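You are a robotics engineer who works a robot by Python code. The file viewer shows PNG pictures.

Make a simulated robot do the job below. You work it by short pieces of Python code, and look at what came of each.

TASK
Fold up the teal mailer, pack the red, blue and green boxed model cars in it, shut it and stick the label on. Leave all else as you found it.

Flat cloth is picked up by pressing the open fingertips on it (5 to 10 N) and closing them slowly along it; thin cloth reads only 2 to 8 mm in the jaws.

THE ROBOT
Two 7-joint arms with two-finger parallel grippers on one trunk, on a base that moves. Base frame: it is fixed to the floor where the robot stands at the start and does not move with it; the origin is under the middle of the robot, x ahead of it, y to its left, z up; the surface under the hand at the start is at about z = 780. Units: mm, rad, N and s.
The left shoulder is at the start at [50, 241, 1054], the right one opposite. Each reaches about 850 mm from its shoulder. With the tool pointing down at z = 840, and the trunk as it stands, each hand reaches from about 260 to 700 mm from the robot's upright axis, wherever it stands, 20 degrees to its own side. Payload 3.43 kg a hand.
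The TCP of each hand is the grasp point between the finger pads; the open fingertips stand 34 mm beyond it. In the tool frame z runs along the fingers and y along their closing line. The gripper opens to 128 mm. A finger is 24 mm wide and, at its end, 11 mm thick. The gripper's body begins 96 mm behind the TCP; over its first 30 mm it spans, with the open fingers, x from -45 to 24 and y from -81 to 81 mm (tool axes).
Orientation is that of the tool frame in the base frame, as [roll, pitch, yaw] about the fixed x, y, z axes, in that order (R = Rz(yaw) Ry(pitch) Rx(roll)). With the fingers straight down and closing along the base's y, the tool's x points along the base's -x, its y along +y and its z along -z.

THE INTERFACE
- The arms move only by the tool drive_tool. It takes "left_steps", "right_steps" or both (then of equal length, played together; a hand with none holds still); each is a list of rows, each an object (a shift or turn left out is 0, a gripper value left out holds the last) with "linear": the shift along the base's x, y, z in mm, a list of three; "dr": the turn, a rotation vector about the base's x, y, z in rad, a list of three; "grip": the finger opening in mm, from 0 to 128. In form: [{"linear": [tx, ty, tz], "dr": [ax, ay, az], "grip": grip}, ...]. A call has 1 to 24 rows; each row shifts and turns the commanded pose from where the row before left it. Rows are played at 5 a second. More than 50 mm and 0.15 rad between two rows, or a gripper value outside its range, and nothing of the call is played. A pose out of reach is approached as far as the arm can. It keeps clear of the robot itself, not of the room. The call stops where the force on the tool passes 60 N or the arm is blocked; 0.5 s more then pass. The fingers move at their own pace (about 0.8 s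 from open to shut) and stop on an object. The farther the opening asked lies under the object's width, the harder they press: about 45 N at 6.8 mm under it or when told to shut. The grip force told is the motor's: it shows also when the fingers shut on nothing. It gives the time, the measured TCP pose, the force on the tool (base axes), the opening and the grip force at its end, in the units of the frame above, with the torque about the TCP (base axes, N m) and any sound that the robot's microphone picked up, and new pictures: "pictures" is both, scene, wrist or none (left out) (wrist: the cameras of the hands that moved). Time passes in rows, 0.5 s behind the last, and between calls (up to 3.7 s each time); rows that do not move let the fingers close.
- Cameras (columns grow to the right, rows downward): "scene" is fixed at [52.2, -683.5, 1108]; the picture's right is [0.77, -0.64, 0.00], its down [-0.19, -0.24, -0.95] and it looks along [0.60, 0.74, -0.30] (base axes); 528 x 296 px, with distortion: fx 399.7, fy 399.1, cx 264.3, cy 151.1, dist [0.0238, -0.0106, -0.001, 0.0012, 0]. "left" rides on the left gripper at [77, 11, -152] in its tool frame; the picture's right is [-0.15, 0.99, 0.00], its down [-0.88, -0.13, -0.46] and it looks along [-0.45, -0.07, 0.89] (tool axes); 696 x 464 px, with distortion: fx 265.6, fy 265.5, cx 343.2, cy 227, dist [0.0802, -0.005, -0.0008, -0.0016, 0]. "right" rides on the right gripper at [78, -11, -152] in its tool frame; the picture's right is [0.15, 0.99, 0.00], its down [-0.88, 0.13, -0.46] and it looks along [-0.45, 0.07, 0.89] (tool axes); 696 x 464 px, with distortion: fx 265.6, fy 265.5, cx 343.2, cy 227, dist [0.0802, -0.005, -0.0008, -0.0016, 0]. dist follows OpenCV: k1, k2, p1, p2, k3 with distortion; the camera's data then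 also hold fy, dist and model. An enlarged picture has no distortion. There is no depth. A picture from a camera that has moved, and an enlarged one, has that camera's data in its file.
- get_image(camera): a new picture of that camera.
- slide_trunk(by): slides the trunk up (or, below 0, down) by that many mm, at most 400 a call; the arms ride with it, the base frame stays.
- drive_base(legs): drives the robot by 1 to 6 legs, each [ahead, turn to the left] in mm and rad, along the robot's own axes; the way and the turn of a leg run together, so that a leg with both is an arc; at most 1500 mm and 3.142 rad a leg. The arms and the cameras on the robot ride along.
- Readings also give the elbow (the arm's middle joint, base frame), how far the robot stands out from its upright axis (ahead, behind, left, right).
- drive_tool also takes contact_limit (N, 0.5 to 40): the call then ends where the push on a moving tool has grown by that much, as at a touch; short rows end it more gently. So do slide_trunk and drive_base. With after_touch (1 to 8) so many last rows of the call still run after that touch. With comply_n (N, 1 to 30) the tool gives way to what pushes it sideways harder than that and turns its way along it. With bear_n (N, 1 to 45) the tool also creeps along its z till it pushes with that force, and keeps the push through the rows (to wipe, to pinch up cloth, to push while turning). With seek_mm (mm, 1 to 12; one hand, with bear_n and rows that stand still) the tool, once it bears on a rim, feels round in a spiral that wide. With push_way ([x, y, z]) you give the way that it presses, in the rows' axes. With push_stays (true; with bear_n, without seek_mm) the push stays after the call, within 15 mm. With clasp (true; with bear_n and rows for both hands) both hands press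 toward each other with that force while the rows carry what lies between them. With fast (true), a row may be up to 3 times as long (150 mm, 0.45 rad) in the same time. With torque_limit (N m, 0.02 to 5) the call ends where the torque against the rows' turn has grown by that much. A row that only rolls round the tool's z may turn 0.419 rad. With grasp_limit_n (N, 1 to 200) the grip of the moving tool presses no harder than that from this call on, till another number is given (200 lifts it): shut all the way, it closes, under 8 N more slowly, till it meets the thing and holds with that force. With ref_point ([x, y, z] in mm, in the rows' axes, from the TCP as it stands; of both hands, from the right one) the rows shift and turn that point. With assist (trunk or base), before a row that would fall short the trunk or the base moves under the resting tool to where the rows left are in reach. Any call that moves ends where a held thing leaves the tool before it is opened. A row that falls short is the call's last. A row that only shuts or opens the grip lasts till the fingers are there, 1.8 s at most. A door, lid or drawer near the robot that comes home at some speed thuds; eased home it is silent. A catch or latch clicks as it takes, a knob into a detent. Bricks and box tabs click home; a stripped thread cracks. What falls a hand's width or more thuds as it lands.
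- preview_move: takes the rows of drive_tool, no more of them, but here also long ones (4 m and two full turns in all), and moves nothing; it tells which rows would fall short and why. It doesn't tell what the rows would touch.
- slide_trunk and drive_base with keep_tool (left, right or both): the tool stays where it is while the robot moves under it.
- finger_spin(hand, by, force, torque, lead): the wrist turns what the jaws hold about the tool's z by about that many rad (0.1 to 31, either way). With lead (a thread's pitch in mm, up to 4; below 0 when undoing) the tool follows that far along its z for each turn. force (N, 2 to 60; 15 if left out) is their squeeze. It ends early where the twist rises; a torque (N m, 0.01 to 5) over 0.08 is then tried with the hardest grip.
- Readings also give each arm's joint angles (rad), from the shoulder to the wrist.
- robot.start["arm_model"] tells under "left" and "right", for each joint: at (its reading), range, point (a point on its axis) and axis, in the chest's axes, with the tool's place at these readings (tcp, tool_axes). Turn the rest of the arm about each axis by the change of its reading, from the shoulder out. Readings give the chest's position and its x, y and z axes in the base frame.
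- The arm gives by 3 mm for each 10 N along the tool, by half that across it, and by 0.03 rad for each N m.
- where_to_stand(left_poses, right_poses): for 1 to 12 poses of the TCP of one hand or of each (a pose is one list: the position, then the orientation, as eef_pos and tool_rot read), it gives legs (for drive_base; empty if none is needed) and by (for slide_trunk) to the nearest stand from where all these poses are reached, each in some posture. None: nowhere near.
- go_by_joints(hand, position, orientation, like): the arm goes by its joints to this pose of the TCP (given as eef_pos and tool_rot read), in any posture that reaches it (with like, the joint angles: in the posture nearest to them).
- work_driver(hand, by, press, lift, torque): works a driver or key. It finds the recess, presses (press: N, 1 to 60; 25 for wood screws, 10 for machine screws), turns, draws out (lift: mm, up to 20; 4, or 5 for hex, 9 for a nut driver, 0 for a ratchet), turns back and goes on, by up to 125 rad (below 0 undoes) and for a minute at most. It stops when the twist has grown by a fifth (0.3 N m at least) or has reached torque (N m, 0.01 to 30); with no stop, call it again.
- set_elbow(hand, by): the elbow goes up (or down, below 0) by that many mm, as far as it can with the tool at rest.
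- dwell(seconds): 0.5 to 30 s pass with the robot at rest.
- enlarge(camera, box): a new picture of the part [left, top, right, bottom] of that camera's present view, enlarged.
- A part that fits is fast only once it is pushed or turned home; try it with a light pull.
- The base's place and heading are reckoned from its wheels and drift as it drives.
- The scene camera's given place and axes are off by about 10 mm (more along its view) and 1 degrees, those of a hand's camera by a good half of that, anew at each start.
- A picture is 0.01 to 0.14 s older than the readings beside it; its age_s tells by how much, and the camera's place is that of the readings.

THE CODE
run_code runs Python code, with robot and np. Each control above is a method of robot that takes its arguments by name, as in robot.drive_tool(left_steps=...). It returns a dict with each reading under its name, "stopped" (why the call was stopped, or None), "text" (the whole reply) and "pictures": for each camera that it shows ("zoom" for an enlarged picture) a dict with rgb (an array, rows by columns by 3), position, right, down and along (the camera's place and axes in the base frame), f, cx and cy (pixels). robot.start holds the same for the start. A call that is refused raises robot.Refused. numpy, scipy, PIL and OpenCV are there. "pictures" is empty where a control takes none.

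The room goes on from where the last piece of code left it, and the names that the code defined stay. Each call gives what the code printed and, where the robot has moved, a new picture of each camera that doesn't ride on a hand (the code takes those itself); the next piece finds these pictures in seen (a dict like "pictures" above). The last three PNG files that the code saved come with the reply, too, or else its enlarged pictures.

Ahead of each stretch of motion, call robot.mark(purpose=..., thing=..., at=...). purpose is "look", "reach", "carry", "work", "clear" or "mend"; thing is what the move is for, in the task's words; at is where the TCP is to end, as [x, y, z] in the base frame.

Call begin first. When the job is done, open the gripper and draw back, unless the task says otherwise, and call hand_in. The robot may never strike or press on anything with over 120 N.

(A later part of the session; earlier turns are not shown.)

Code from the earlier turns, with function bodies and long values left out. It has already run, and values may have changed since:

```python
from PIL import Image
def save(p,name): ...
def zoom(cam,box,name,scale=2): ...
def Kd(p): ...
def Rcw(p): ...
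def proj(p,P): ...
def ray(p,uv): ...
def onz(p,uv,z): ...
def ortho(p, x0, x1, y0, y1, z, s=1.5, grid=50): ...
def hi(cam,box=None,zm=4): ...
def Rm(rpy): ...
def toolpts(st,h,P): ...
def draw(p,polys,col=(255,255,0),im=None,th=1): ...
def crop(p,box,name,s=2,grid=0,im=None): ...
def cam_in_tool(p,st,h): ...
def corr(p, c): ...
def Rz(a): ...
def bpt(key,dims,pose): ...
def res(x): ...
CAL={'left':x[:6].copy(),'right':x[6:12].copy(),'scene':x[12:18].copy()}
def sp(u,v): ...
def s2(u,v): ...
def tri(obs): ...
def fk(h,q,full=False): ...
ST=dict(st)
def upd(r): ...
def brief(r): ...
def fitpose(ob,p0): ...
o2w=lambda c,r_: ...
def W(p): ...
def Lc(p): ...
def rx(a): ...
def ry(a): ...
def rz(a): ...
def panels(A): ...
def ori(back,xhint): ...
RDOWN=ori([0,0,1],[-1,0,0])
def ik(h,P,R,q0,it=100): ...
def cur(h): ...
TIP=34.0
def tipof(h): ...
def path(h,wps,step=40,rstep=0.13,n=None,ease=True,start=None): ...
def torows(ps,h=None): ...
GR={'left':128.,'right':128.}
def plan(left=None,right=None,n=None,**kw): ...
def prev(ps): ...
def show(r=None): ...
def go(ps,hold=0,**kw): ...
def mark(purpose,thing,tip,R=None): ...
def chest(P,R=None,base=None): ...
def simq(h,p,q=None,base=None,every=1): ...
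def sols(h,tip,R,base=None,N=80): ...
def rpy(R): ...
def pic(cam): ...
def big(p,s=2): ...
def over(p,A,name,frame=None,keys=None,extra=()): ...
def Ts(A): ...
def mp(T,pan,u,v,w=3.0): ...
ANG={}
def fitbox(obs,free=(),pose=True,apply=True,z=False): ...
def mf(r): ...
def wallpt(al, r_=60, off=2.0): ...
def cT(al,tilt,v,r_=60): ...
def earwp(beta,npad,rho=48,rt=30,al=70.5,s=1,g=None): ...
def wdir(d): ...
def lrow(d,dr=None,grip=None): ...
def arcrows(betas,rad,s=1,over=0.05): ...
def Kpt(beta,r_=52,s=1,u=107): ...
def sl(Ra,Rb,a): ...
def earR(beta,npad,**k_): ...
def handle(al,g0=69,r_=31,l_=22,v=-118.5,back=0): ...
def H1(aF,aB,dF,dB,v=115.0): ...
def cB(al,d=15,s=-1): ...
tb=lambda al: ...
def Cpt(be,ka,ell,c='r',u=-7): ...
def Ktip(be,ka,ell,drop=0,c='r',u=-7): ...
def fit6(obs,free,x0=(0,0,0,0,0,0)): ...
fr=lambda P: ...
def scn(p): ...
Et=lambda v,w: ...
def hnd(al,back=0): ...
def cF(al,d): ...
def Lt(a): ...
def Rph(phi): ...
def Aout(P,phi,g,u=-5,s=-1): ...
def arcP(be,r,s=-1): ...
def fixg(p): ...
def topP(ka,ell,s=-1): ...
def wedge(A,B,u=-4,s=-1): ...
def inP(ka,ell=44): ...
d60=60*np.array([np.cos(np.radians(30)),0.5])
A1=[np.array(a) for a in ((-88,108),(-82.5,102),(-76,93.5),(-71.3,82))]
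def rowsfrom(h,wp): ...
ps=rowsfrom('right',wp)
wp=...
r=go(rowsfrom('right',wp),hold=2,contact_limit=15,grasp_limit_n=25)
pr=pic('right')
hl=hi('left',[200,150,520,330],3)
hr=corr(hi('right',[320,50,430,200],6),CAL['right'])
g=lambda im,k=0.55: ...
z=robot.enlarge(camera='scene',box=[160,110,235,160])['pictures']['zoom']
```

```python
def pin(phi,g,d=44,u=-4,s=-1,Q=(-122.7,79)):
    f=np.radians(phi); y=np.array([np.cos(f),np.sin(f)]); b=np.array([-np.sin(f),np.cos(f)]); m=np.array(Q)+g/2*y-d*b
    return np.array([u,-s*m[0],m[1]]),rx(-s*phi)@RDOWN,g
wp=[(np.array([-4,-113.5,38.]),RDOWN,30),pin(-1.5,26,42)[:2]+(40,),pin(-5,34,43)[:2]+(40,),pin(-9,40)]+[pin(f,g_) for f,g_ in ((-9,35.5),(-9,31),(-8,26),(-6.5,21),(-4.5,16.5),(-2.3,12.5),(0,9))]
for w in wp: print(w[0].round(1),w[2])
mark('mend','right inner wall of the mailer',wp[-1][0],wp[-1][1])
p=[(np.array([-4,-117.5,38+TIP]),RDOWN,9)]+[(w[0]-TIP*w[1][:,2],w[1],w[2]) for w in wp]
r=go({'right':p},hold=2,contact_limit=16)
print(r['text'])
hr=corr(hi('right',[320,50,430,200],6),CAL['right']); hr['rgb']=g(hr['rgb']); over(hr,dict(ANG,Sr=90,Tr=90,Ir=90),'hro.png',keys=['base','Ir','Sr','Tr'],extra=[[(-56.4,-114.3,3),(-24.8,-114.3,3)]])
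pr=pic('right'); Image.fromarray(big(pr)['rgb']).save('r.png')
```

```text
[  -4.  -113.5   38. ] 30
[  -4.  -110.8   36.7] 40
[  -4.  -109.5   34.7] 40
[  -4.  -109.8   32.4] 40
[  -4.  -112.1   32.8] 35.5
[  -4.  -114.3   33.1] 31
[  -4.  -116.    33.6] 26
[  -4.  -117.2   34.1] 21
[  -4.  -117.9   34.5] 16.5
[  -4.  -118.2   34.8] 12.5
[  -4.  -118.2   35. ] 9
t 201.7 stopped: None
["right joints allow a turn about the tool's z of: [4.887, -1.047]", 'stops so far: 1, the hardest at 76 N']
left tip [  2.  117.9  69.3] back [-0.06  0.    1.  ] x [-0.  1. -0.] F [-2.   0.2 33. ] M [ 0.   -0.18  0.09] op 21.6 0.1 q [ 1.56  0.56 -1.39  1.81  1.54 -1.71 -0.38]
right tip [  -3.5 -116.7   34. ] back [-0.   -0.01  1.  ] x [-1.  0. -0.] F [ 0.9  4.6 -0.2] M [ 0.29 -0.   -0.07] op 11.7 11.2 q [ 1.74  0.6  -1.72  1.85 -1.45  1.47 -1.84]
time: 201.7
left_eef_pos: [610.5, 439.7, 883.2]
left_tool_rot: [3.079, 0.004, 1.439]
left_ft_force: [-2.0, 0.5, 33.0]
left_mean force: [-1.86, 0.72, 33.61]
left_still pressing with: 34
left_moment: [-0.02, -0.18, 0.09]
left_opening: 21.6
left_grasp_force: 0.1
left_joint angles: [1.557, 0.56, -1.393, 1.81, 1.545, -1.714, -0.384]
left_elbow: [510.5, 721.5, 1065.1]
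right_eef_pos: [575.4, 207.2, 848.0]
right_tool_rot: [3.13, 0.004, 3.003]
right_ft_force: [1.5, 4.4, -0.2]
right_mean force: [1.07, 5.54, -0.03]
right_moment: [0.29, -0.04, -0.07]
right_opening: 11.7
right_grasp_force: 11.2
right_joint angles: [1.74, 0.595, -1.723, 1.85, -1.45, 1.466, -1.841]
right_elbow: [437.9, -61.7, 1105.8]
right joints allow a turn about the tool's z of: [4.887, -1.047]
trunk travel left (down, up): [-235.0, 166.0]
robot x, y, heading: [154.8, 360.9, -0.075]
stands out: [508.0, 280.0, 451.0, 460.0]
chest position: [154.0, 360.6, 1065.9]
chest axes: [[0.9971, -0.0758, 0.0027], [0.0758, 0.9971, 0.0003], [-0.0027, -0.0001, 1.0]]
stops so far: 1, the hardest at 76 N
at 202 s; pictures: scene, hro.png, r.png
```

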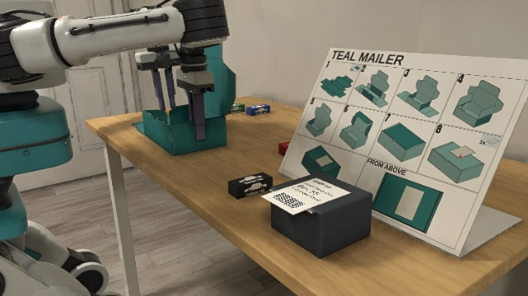

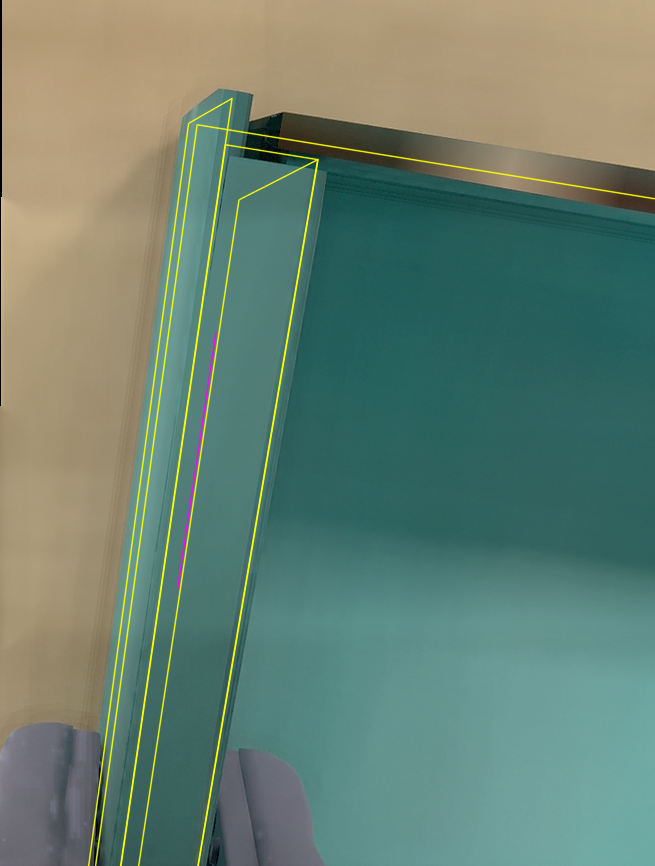

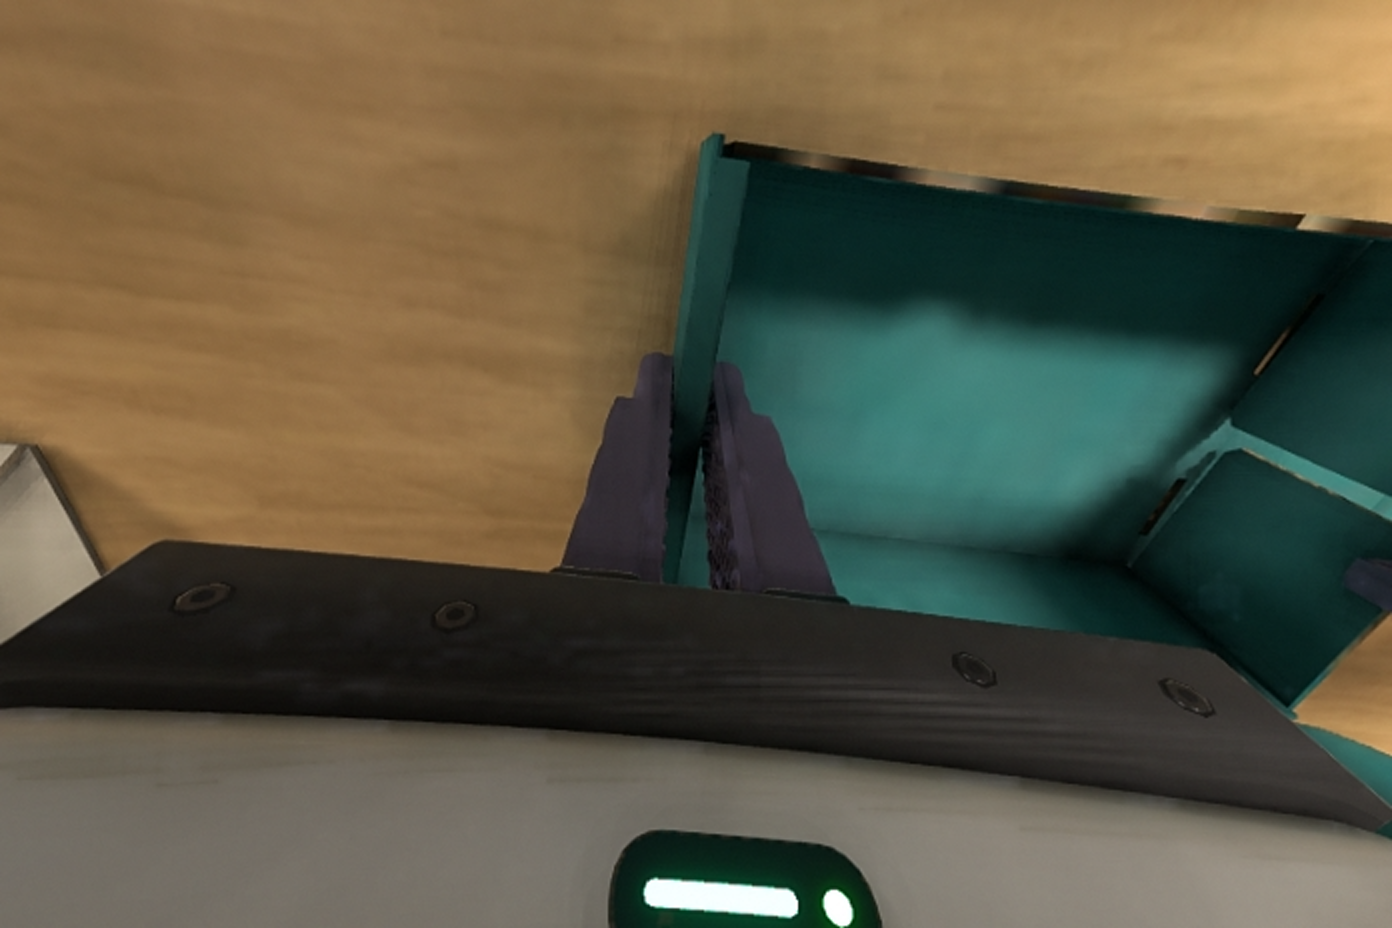

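```python
t,R=tipof('right'); mark('work','right inner wall of the mailer',t,R)
r=upd(robot.drive_tool(right_steps=[{'grip':0},{}],grasp_limit_n=200)); GR['right']=0; show(r)
hr=corr(hi('right',[320,50,430,200],6),CAL['right']); hr['rgb']=g(hr['rgb']); over(hr,dict(ANG,Sr=90,Tr=90,Ir=90),'hro.png',keys=['base','Ir','Sr','Tr'],extra=[[(-56.4,-114.3,3),(-24.8,-114.3,3)]])
hl=hi('left',[250,200,470,310],6); Image.fromarray(g(hl['rgb'])).save('hl.png')
```

```text
t 202.4 stopped: None
["right joints allow a turn about the tool's z of: [4.887, -1.047]", 'stops so far: 1, the hardest at 76 N']
left tip [  2.  117.9  69.3] back [-0.06  0.    1.  ] x [-0.  1. -0.] F [-1.  -0.  33.2] M [ 0.02 -0.19  0.11] op 21.6 0.1 q [ 1.56  0.56 -1.39  1.81  1.54 -1.71 -0.38]
right tip [  -2.4 -117.4   34.1] back [-0. -0.  1.] x [-1.  0. -0.] F [-1.5  2.8  2.3] M [-0.12 -0.05 -0.04] op 8.3 33.4 q [ 1.74  0.59 -1.72  1.84 -1.45  1.48 -1.84]
at 202 s; pictures: scene, hro.png, hl.png
```

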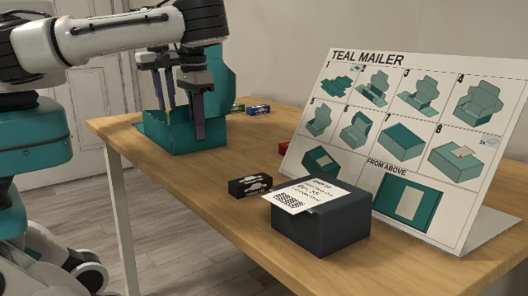

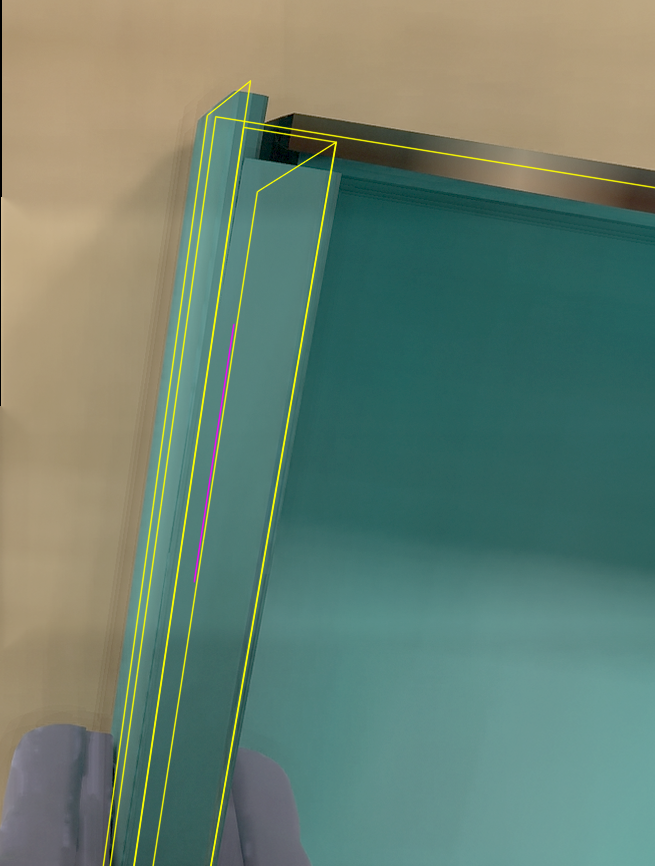

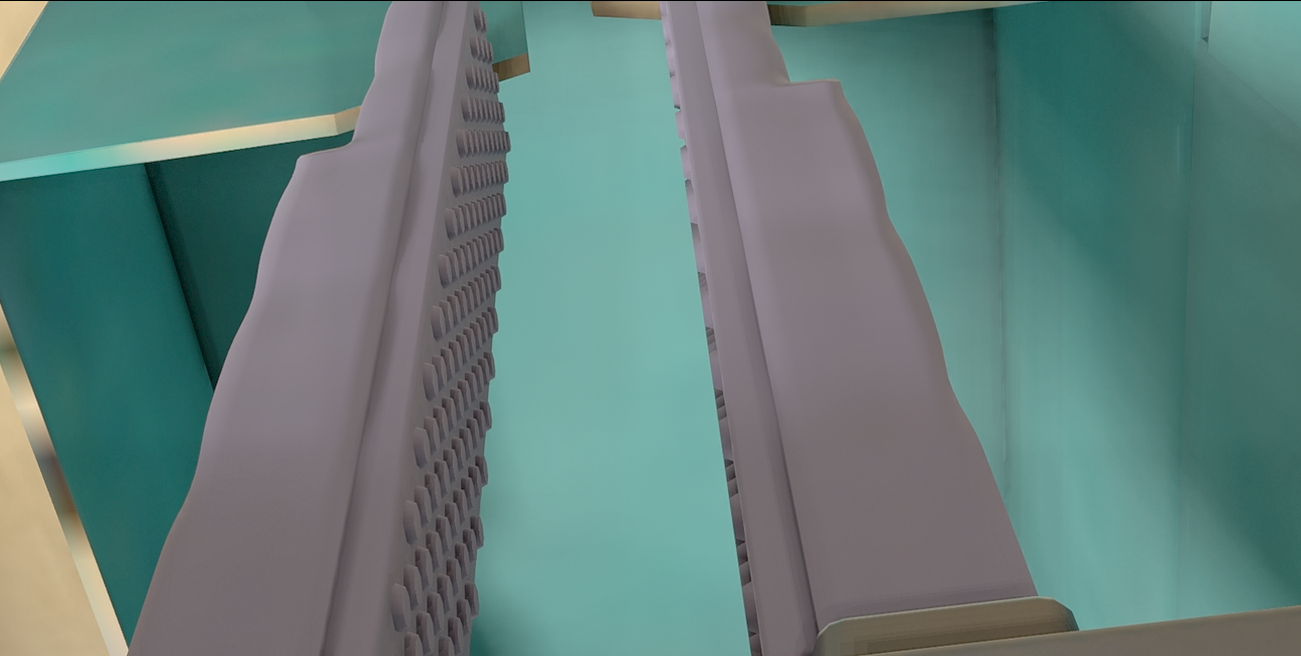

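```python
t,R=tipof('right'); mark('work','right inner wall of the mailer',t-[0,0,5],R)
r=upd(robot.drive_tool(right_steps=[lrow([0,0,-3])]*5,grasp_limit_n=17,contact_limit=38)); show(r)
print(r['text'])
hr=corr(hi('right',[320,50,430,200],6),CAL['right']); hr['rgb']=g(hr['rgb']); Image.fromarray(hr['rgb']).save('hr.png')
```

```text
t 204.4 stopped: None
["right joints allow a turn about the tool's z of: [4.887, -1.047]", 'heard: click, click', 'stops so far: 1, the hardest at 76 N']
left tip [  2.  117.9  69.4] back [-0.07  0.    1.  ] x [-0.01  1.   -0.  ] F [-0.5  0.5 32.3] M [-0.01 -0.21  0.11] op 21.6 0.1 q [ 1.56  0.56 -1.39  1.81  1.54 -1.71 -0.39]
right tip [  -1.8 -117.    28.5] back [-0.01  0.    1.  ] x [-1.    0.   -0.01] F [-2.  -1.4 19.7] M [-0.09 -0.03 -0.17] op 9.4 17.8 q [ 1.73  0.58 -1.73  1.84 -1.47  1.47 -1.84]
time: 204.4
left_eef_pos: [610.3, 439.7, 883.3]
left_tool_rot: [3.074, 0.003, 1.441]
left_ft_force: [-0.4, 0.6, 32.3]
left_still pressing with: 34
left_moment: [-0.04, -0.21, 0.11]
left_opening: 21.6
left_grasp_force: 0.1
left_joint angles: [1.557, 0.56, -1.393, 1.81, 1.543, -1.712, -0.386]
left_elbow: [510.5, 721.5, 1065.1]
right_eef_pos: [576.9, 207.2, 842.5]
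right_tool_rot: [-3.138, 0.01, 3.006]
right_ft_force: [-2.2, -1.1, 19.7]
right_moment: [-0.09, -0.02, -0.17]
right_opening: 9.4
right_grasp_force: 17.8
right_joint angles: [1.73, 0.585, -1.73, 1.843, -1.466, 1.47, -1.84]
right_elbow: [441.0, -58.0, 1106.7]
right joints allow a turn about the tool's z of: [4.887, -1.047]
trunk travel left (down, up): [-235.0, 166.0]
robot x, y, heading: [154.8, 360.9, -0.075]
stands out: [507.0, 280.0, 451.0, 457.0]
chest position: [153.4, 361.3, 1068.2]
chest axes: [[0.9971, -0.0757, 0.0041], [0.0757, 0.9971, 0.0004], [-0.0041, -0.0001, 1.0]]
heard: click, click
stops so far: 1, the hardest at 76 N
at 204 s; pictures: scene, hr.png
```

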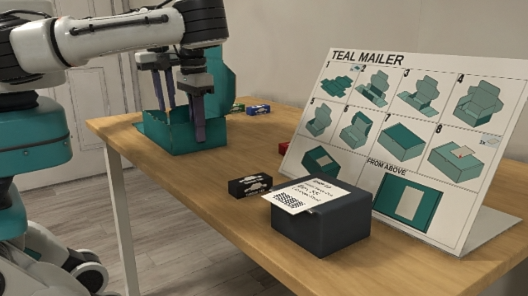

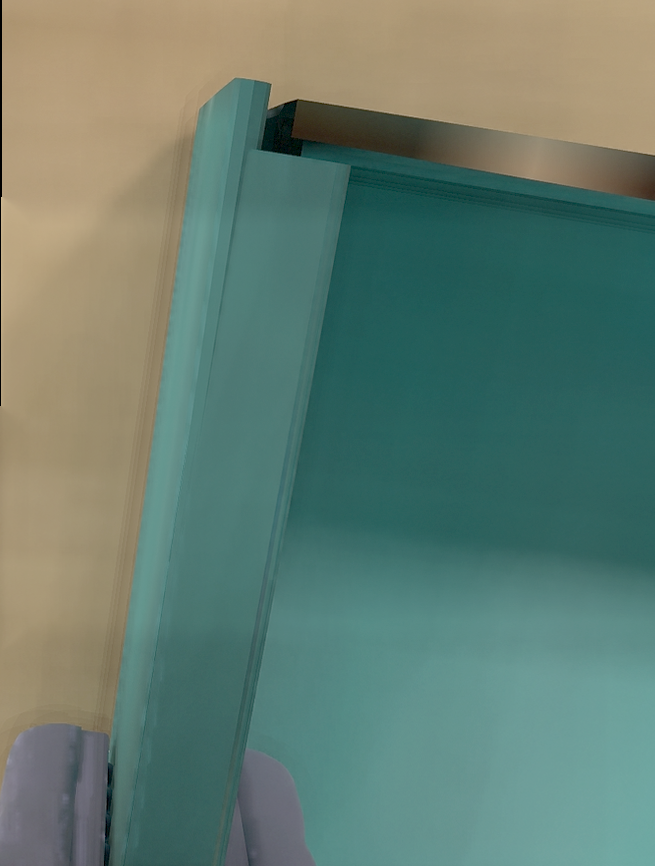

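```python
ANG.update(Sr=90,Tr=90,Ir=90,FEr=90,BEr=90)
EDGE=np.array([0,-122.5,0.])
def rolled(P,a): return EDGE+rx(a)@(np.array(P,float)-EDGE)
preL=Aout((297,27),32,0,u=-5,s=1)
t0,R0=tipof('left')
wpL=[((-8,119,104),R0,21.6),((-26,160,120),sl(R0,preL[1],0.2),14),((-22,255,100),sl(R0,preL[1],0.65),0),((-8,305,55),sl(R0,preL[1],0.95),0),preL]
GR['left']=21.6
pL=path('left',wpL,step=45,rstep=0.135)
pL=[(pL[0][0]-[0,0,18],)+pL[0][1:]]+pL[1:]
n=len(pL)-1; tR,RR=tipof('right'); RH0=(tR.copy(),RR.copy())
def rollpose(a): return (rolled(RH0[0],a)-TIP*(rx(a)@RH0[1])[:,2],rx(a)@RH0[1],0)
aa=np.interp(np.arange(n+1),[0,n-8,n-3,n],[0,0,5.3,5.3])
ps={'left':fixg(pL),'right':[rollpose(a) for a in aa]}
prev(ps); q=simq('left',ps['left'],every=2)
print([round(p[2]) for p in ps['left']])
for p in ps['left']: print((p[0]+TIP*p[1][:,2]).round(0),p[1][:,0].round(2))
```

```text
{'left': 15, 'right': 15} every row is in reach
0 [ 1.52  0.57 -1.42  1.82  1.51 -1.68 -0.38] 0.0 [322. 391. -10.]
2 [ 1.61  0.59 -1.33  1.84  1.65 -1.78 -0.29] 0.0 [317. 398.  16.]
4 [ 1.6   0.73 -1.29  1.85  1.74 -1.78 -0.16] 0.0 [293. 435.  12.]
6 [ 1.56  0.85 -1.27  1.81  1.8  -1.76 -0.07] 0.0 [268. 462.   4.]
8 [ 1.52  0.97 -1.25  1.76  1.86 -1.72  0.01] 0.0 [242. 486.  -4.]
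10 [ 1.47  1.07 -1.25  1.7   1.91 -1.67  0.09] 0.0 [216. 504. -11.]
12 [ 1.41  1.15 -1.25  1.62  1.96 -1.61  0.15] 0.0 [193. 516. -17.]
14 [ 1.32  1.2  -1.28  1.57  2.   -1.49  0.23] 0.0 [177. 523. -27.]
15 [ 1.27  1.2  -1.3   1.55  2.01 -1.42  0.23] 0.0 [175. 524. -34.]
[22, 22, 22, 17, 17, 11, 11, 7, 7, 0, 0, 0, 0, 0, 0, 0]
[  2. 118.  51.] [-0.01  1.   -0.  ]
[ -5. 118.  96.] [-0.01  1.   -0.  ]
[-15. 125. 111.] [-0.09  1.   -0.03]
[-23. 143. 118.] [-0.2   0.98 -0.06]
[-26. 161. 120.] [-0.32  0.95 -0.09]
[-26. 178. 119.] [-0.43  0.9  -0.11]
[-25. 194. 117.] [-0.53  0.84 -0.12]
[-25. 211. 113.] [-0.63  0.77 -0.13]
[-24. 228. 109.] [-0.72  0.69 -0.13]
[-23. 243. 104.] [-0.79  0.59 -0.13]
[-22. 258.  99.] [-0.86  0.49 -0.12]
[-19. 273.  92.] [-0.92  0.39 -0.1 ]
[-15. 289.  82.] [-0.96  0.27 -0.08]
[-11. 300.  68.] [-0.99  0.16 -0.05]
[ -7. 306.  47.] [-1.    0.05 -0.02]
[ -5. 307.  21.] [-1. -0. -0.]
at 204 s; pictures: scene
```

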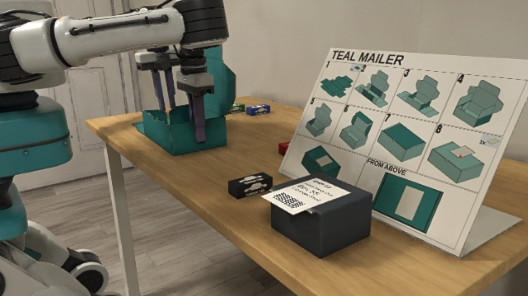

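```python
p=ps['left']; p[1]=(np.array([p[0][0][0],p[0][0][1],p[1][0][2]]),)+p[1][1:]
GR['right']=0
mark('reach','left side flap of the mailer',preL[0],preL[1])
r=go(ps,grasp_limit_n=200)
pl=pic('left'); 
over(big(pl),ANG,'l.png',frame=lambda P:W((np.asarray(P,float)-EDGE)@rx(5.3).T+EDGE))
z=zoom('scene',[90,50,266,180],'s.png',2)
```

```text
t 207.8 stopped: None
["left joints allow a turn about the tool's z of: [3.142, -2.793]", "right joints allow a turn about the tool's z of: [4.887, -1.047]", 'stops so far: 1, the hardest at 76 N']
left tip [ -6.7 308.4  20.1] back [0.01 0.55 0.83] x [-1.    0.01  0.  ] F [ 1.1 -0.1 -0.6] M [ 0.01 -0.02 -0.01] op 0.1 34.6 q [ 1.29  1.22 -1.34  1.54  2.05 -1.42  0.19]
right tip [  -1.9 -120.1   26.1] back [-0.   -0.09  1.  ] x [-1.  0. -0.] F [-2.4  0.2 15.9] M [-0.07 -0.11  0.  ] op 8.8 44.6 q [ 1.72  0.67 -1.73  1.88 -1.45  1.39 -1.88]
at 208 s; pictures: scene, l.png, s.png
```

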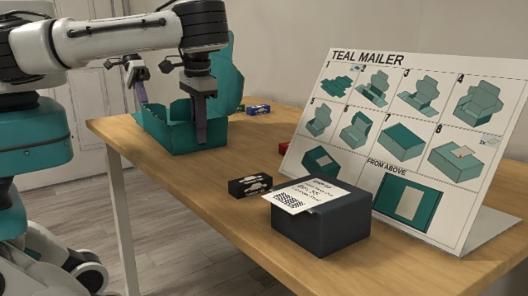

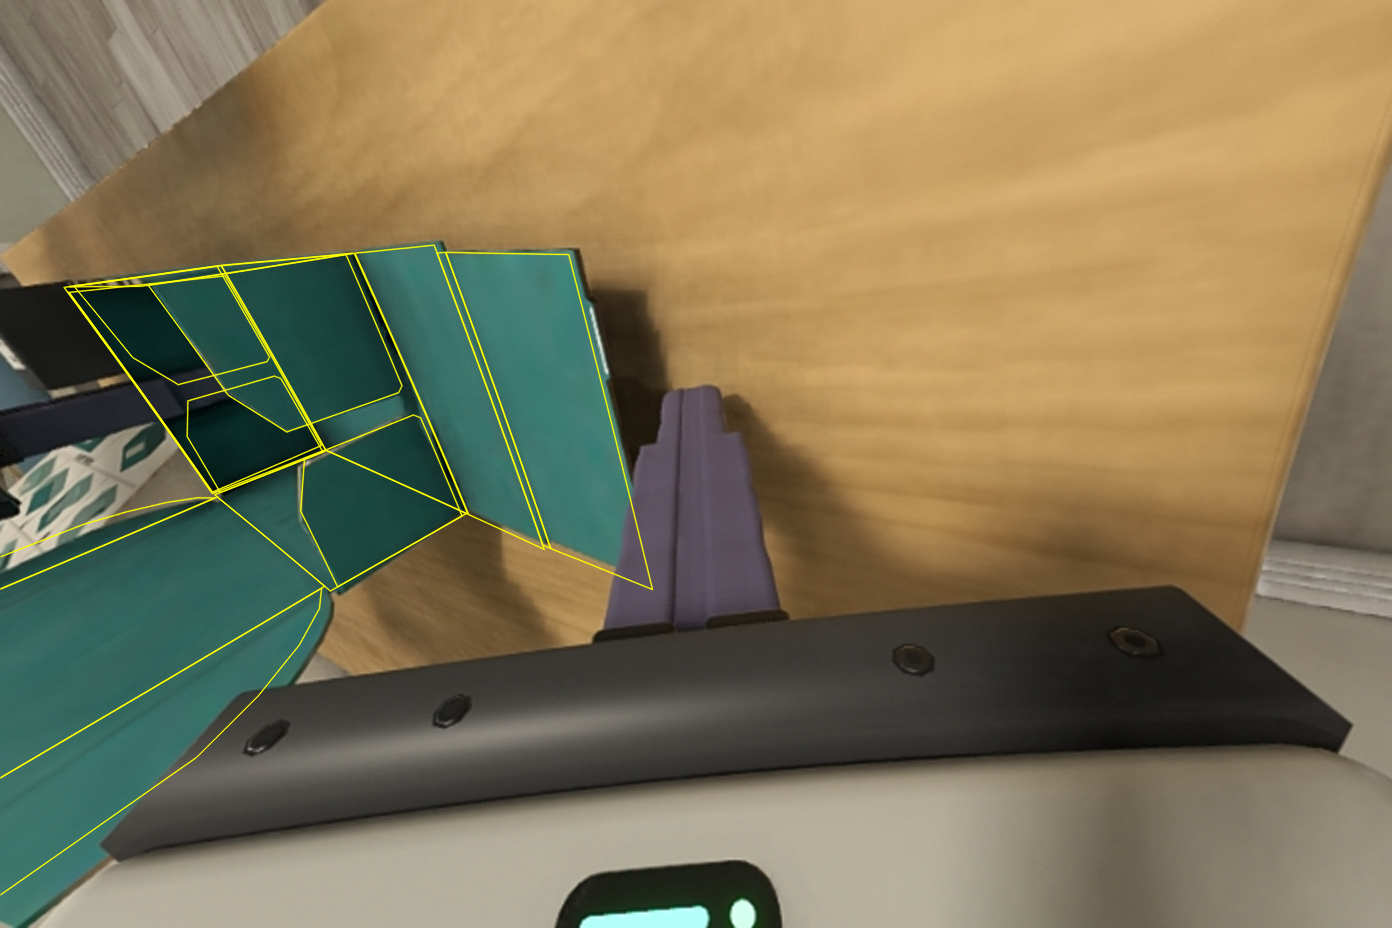

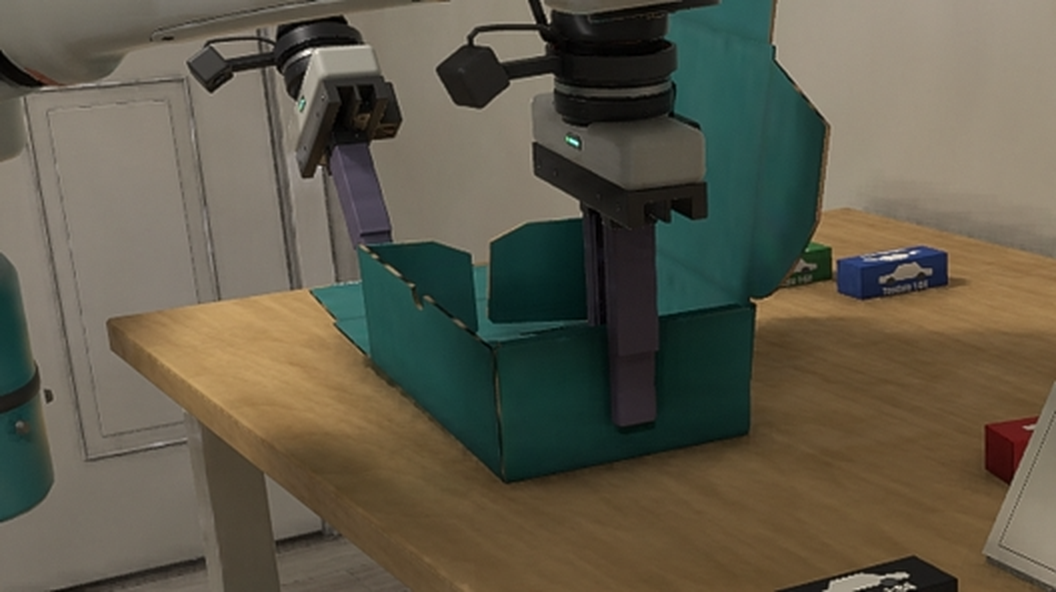

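```python
zs=scn(robot.enlarge(camera='scene',box=[120,75,208,125])['pictures']['zoom'])
fr=lambda P:W((np.asarray(P,float)-EDGE)@rx(5.3).T+EDGE)
over(big(zs),ANG,'s.png',frame=fr,keys=['Il','Sl','F','FEl','BEl','Sr'])
print(Lc(onz(big(pl),[(579,249)],780+37)),Lc(onz(big(pl),[(579,249)],780+32)))
hl=corr(hi('left',[130,100,380,320],4),CAL['left']); hl['rgb']=g(hl['rgb'],0.7); over(hl,ANG,'hl.png',frame=fr,keys=['Il','Sl','F','FEl','BEl','B'])
```

```text
[[-71.931 284.943  37.   ]] [[-71.42  279.878  32.   ]]
at 208 s; pictures: s.png, hl.png
```

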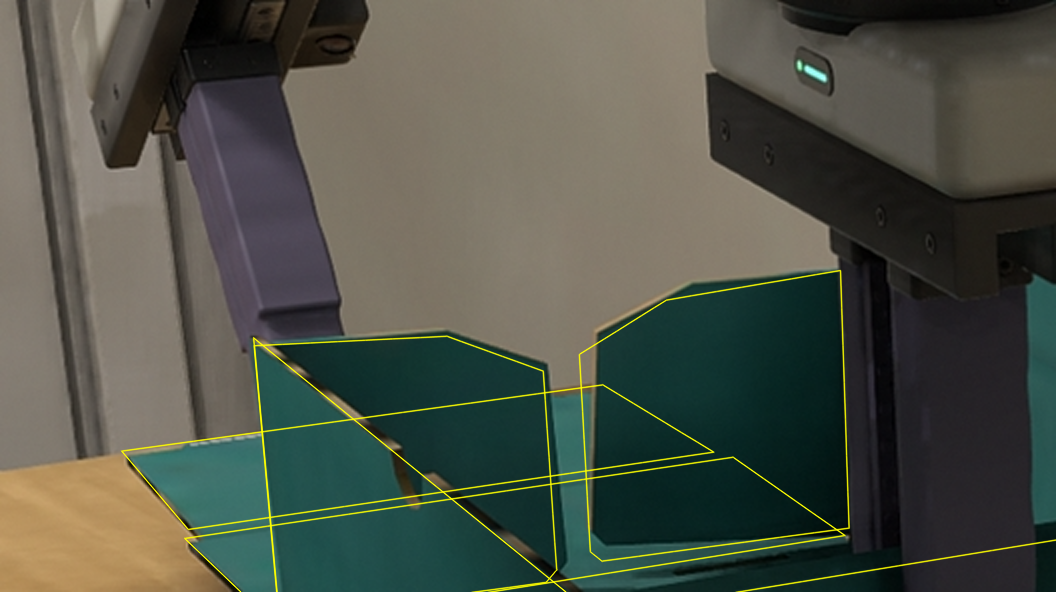

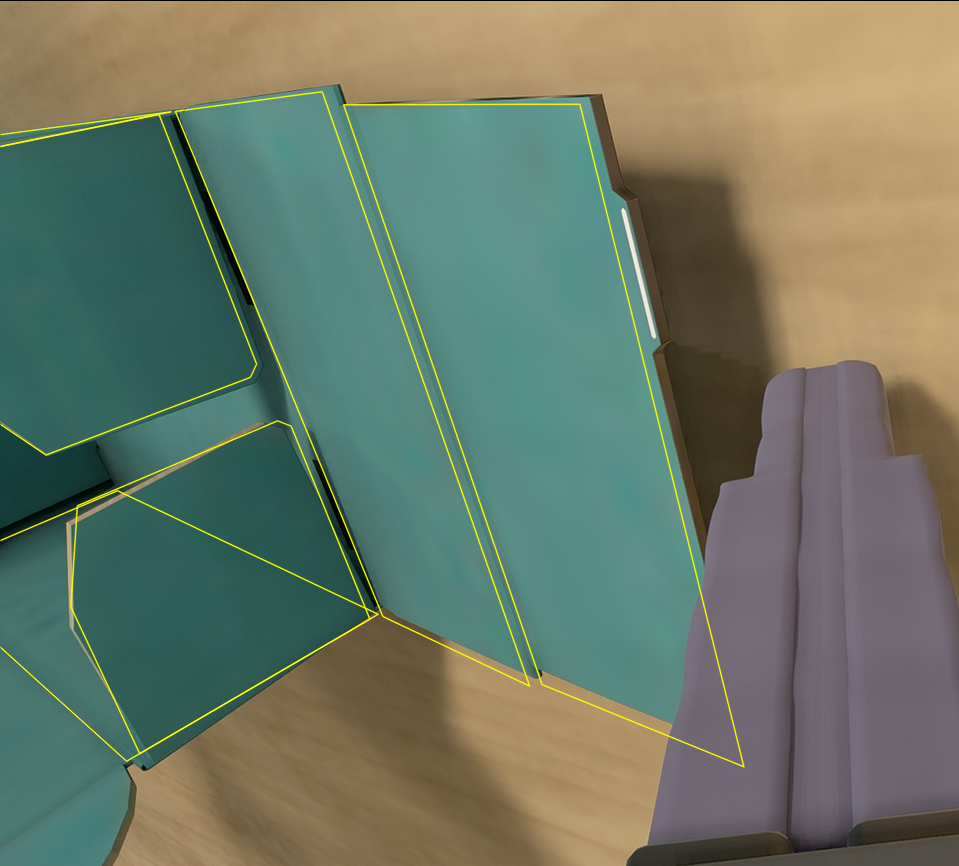

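```python
ANG['B']=86.5
seq=((-6,155,5.3,0),(0,148,5.3,0),(10,143,4.6,0),(22,141,3.2,10),(35,139,1.6,20),(48,138,0.4,30),(60,138,0,40),(71,138,0,50),(80,138,0,60),(86.5,138,0,60))
wp=[]
for be,r_,ro,g_ in seq:
    P=rolled([0,*arcP(be,r_,1)],ro)[1:]; wp.append(Aout(P,np.interp(be,[0,60],[32,30]),g_,u=-4,s=1))
GR['left']=0
ps=rowsfrom('left',wp); ps['right']=[rollpose(5.3)]+[rollpose(a[2]) for a in seq]
mark('work','left side flap of the mailer',wp[-1][0],wp[-1][1]); prev(ps)
r=go(ps)
pl=pic('left'); over(big(pl),dict(ANG,Sl=87,Tl=1,Il=1),'l.png')
z=zoom('scene',[90,50,266,180],'s.png',2)
```

```text
{'left': 10, 'right': 10} every row is in reach
t 210.5 stopped: None
["left joints allow a turn about the tool's z of: [3.84, -2.269]", "right joints allow a turn about the tool's z of: [4.887, -1.047]", 'stops so far: 1, the hardest at 76 N']
left tip [ -2.1 164.5 119.9] back [-0.    0.5   0.86] x [-1. -0. -0.] F [-1.6  0.5 -0.1] M [-0.01 -0.02 -0.04] op 59.3 0.1 q [ 1.54  1.   -1.32  1.78  1.99 -1.43  0.75]
right tip [  -1.1 -118.6   26.3] back [-0.01  0.01  1.  ] x [-1.    0.   -0.01] F [ 0.2 -4.6 17. ] M [-0.13 -0.11  0.01] op 8.8 45.2 q [ 1.74  0.59 -1.75  1.84 -1.46  1.46 -1.84]
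at 211 s; pictures: scene, l.png, s.png
```

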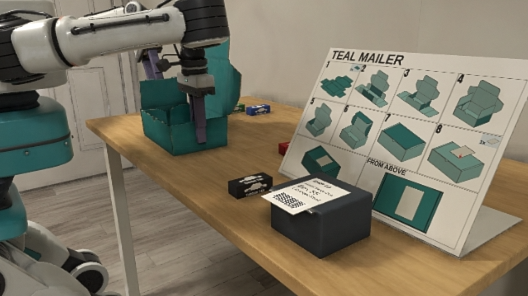

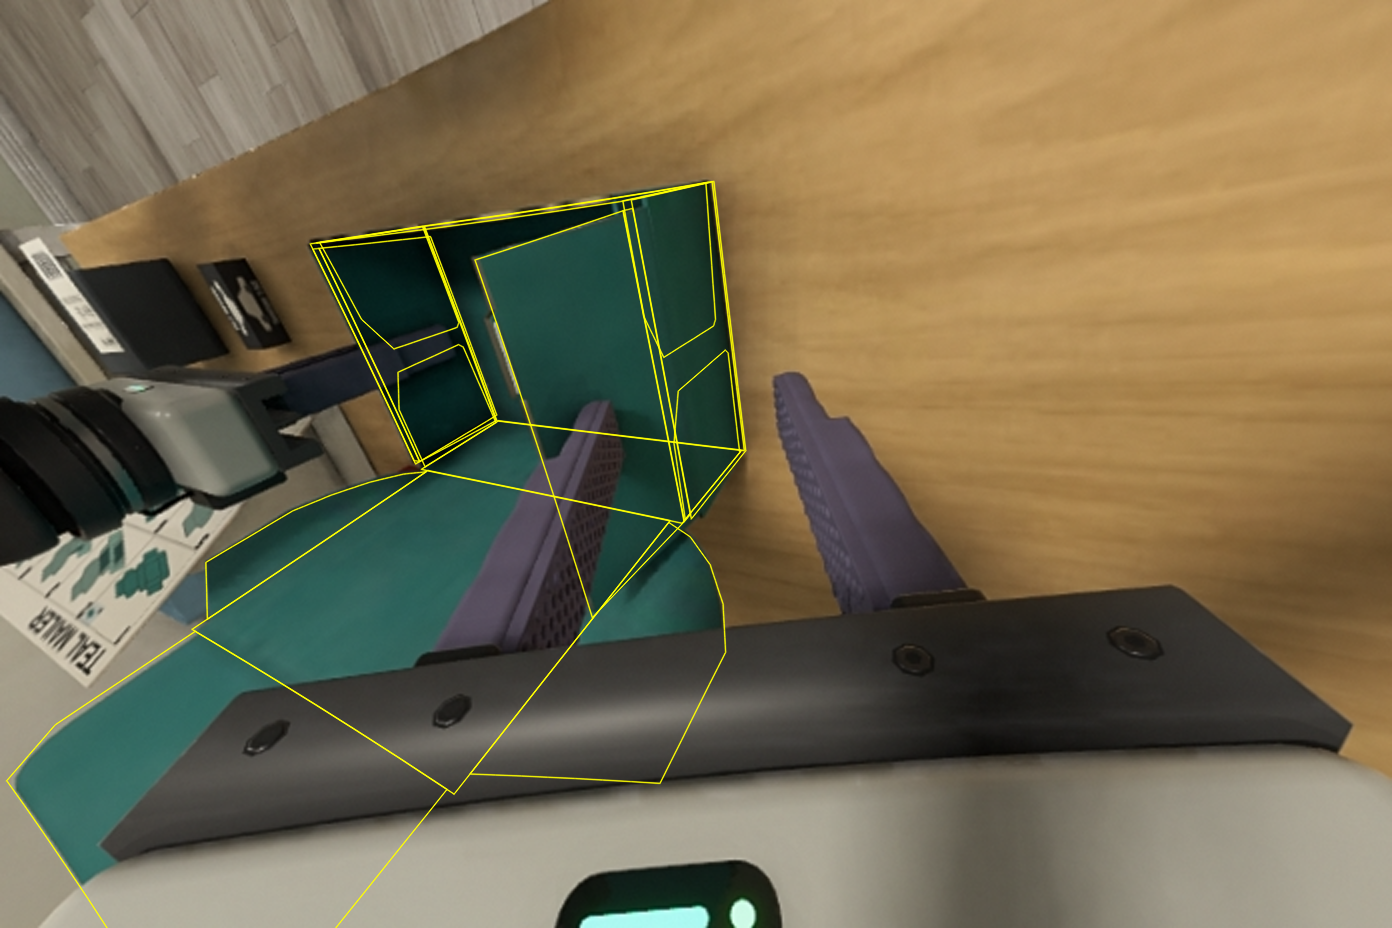

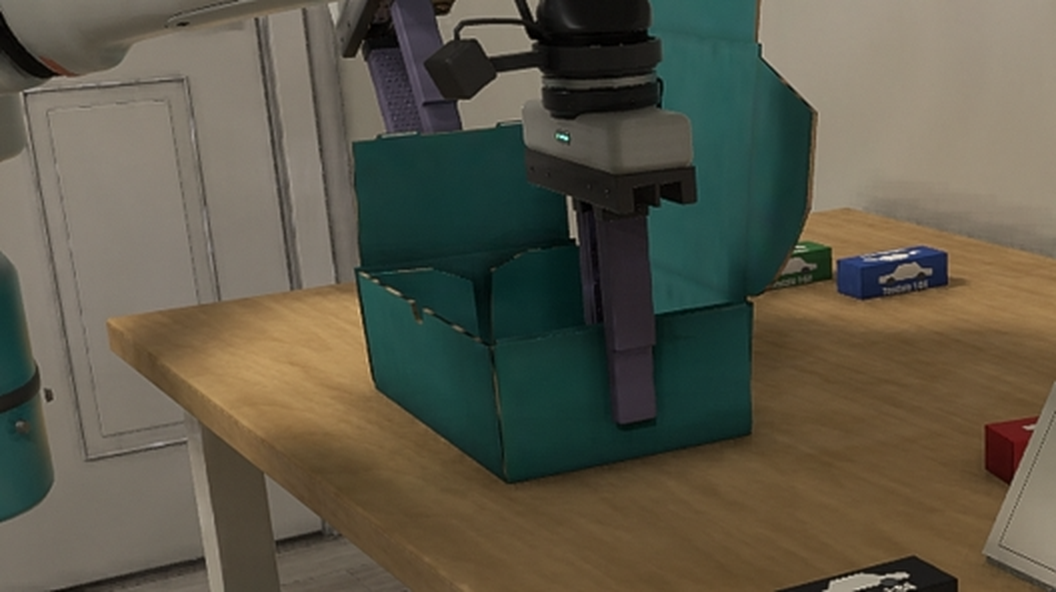

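```python
ANG.update(Sl=90)
wp=[Aout(topP(k,l,1),30,60,u=-4,s=1) for k,l in ((0,60),(7,57.5),(16,55.5),(28,54.5),(42,54))]
wp+=[wedge(a,a-d60,s=1) for a in A1]+[wedge(inP(105),(-123,47),s=1)[:2]+(56.5,),wedge(inP(120),(-123,43),s=1)]
for w in wp: print(w[0].round(1),w[2])
mark('work','left inner wall of the mailer',wp[-1][0],wp[-1][1])
ps=rowsfrom('left',wp); prev(ps)
r=go(ps,grasp_limit_n=25)
pl=pic('left'); over(big(pl),dict(ANG,Sl=90,Tl=80,Il=40),'l.png',keys=['base','Sl','Tl','Il','F','B'])
z=zoom('scene',[110,70,242,170],'s.png',2)
```

```text
[ -4.  158.4 119.8] 60
[ -4.  151.4 117. ] 60
[ -4.  143.1 113.5] 60
[ -4.  132.7 108.6] 60
[ -4.  121.9 100.9] 60
[ -4. 114.  93.] 60.0
[ -4.  108.5  87. ] 60.0
[ -4.  102.   78.5] 60.0
[-4.  97.3 67. ] 60.0
[-4.  97.1 58.8] 56.5
[-4.  99.1 51.4] 50.7
{'left': 11} every row is in reach
t 213.3 stopped: None
["left joints allow a turn about the tool's z of: [4.014, -1.92]", 'stops so far: 1, the hardest at 76 N']
left tip [-5.3 97.9 51.6] back [-0.    0.33  0.94] x [-1. -0. -0.] F [ 1.1 -2.   1.9] M [-0.14 -0.03  0.02] op 51.0 1.1 q [ 1.57  0.76 -1.5   1.84  1.77 -1.35  1.01]
right tip [  -1.1 -118.5   26.3] back [-0.01  0.01  1.  ] x [-1.    0.   -0.01] F [-1.7 -2.8 16.3] M [-0.17 -0.06  0.02] op 8.8 45.1 q [ 1.75  0.58 -1.76  1.84 -1.45  1.46 -1.84]
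at 213 s; pictures: scene, l.png, s.png
```

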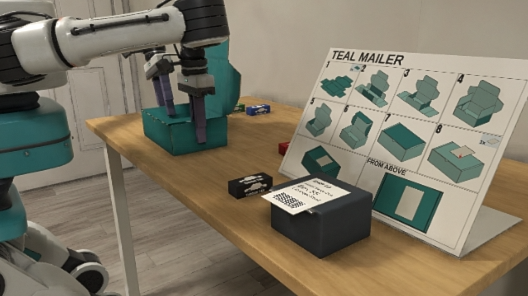

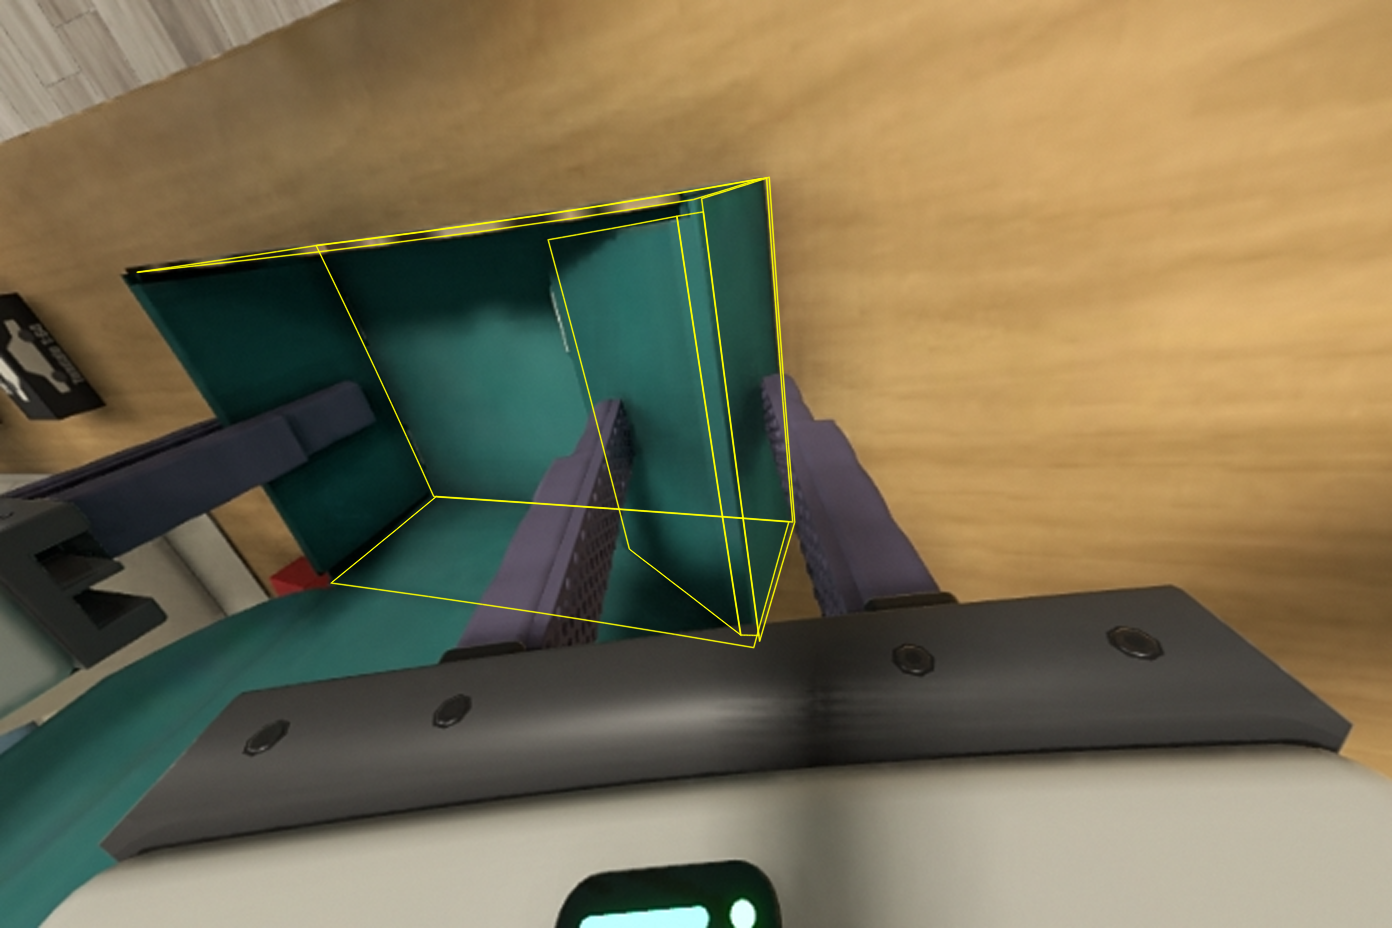

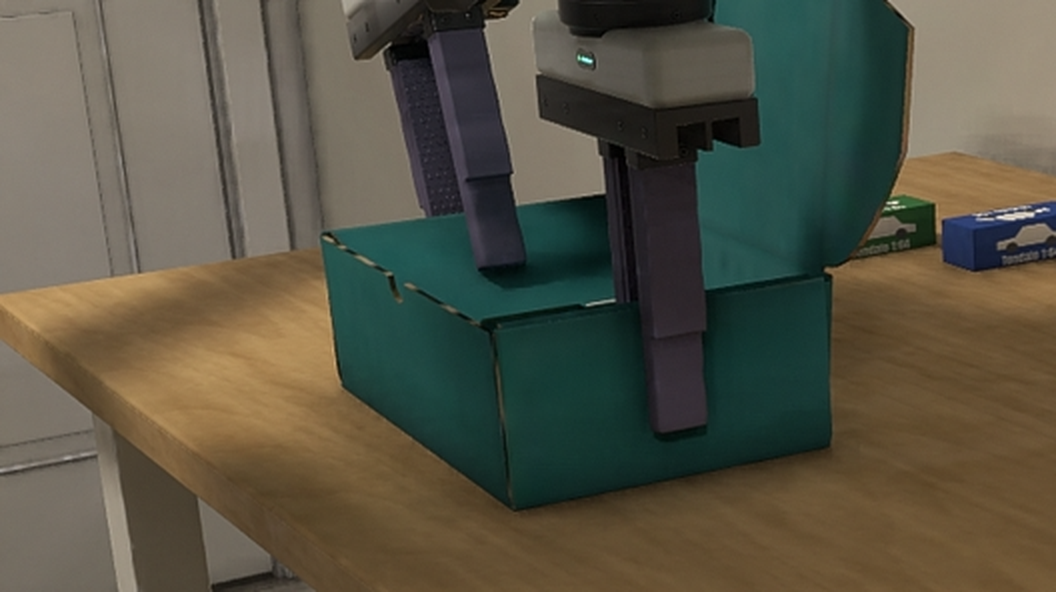

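```python
Q=(-122.2,79)
wp=[wedge((-76.1,50.4),(-122.5,43),s=1)[:2]+(47,),wedge((-75.5,41.2),(-122.5,40),s=1)[:2]+(47,),pin(-4.5,43.5,42,s=1,Q=Q),pin(-9,40,s=1,Q=Q)]+[pin(f,g_,s=1,Q=Q) for f,g_ in ((-9,35.5),(-9,31),(-8,26),(-6.5,21),(-4.5,16.5),(-2.3,12.5),(0,9.4))]
wp.append(wp[-1][:2]+(0,))
for w in wp: print(w[0].round(1),w[2])
mark('work','left inner wall of the mailer',wp[-1][0],wp[-1][1])
ps=rowsfrom('left',wp); prev(ps)
r=go(ps,hold=2,contact_limit=16,grasp_limit_n=40)
pl=pic('left'); over(big(pl),dict(ANG,Sl=90,Tl=90,Il=90),'l.png',keys=['base','Il'])
```

```text
[-4.  99.3 46.7] 47
[-4.  99.  40.6] 47
[ -4.  103.8  35.4] 43.5
[ -4.  109.3  32.4] 40
[ -4.  111.6  32.8] 35.5
[ -4.  113.8  33.1] 31
[ -4.  115.5  33.6] 26
[ -4.  116.7  34.1] 21
[ -4.  117.4  34.5] 16.5
[ -4.  117.7  34.8] 12.5
[ -4.  117.5  35. ] 9.4
[ -4.  117.5  35. ] 0
{'left': 12} every row is in reach
Traceback (most recent call last):
  File "code105", line 7, in <module>
    r=go(ps,hold=2,contact_limit=16,grasp_limit_n=40)
  File "code15", line 52, in go
    r=upd(robot.drive_tool(**{k_:v_[i:i+24] for k_,v_ in a.items()},**kw))
          ~~~~~~~~~~~~~~~~^^^^^^^^^^^^^^^^^^^^^^^^^^^^^^^^^^^^^^^^^^^^^^^
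Refused: row 1 steps farther than a row can; nothing moved
at 213 s; pictures: scene
```

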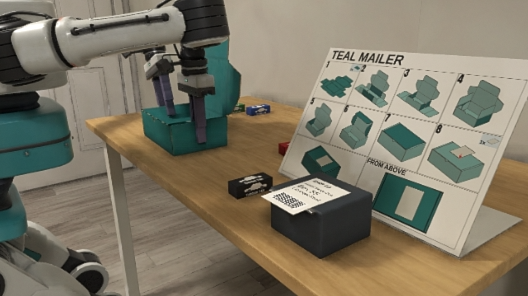

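```python
def wB(phi,g_,wb): f=np.radians(phi); B=np.array([-122.5,wb]); return wedge(B+g_*np.array([np.cos(f),np.sin(f)]),B,s=1)
wp[0]=wB(11.6,47,41.5); wp[1]=wB(4,47,39.5); wp[2]=pin(-3,43.5,41.5,s=1,Q=Q)
r=go(rowsfrom('left',wp),hold=2,contact_limit=16,grasp_limit_n=40)
pl=pic('left'); over(big(pl),dict(ANG,Sl=90,Tl=90,Il=90),'l.png',keys=['base','Il'])
```

```text
t 216.5 stopped: stopped in row 11 (left hand): the held thing left the tool; the commanded pose is now the measured one
["left joints allow a turn about the tool's z of: [4.014, -1.745]", 'stops so far: 1, the hardest at 76 N', 'stopped in row 11 (left hand): the held thing left the tool; the commanded pose is now the measured one']
left tip [ -1.6 117.1  34.8] back [ 0. -0.  1.] x [-1.  0.  0.] F [-0.3 -0.7 -0.3] M [-0.05 -0.04 -0.02] op 9.3 5.8 q [ 1.66  0.56 -1.61  1.78  1.64 -1.56  1.16]
right tip [  -1.  -117.4   26.2] back [-0.01  0.    1.  ] x [-1.    0.   -0.01] F [-0.2  1.4  0.8] M [ 0.15  0.04 -0.04] op 8.8 44.9 q [ 1.75  0.59 -1.75  1.85 -1.45  1.45 -1.84]
at 216 s; pictures: scene, l.png
```

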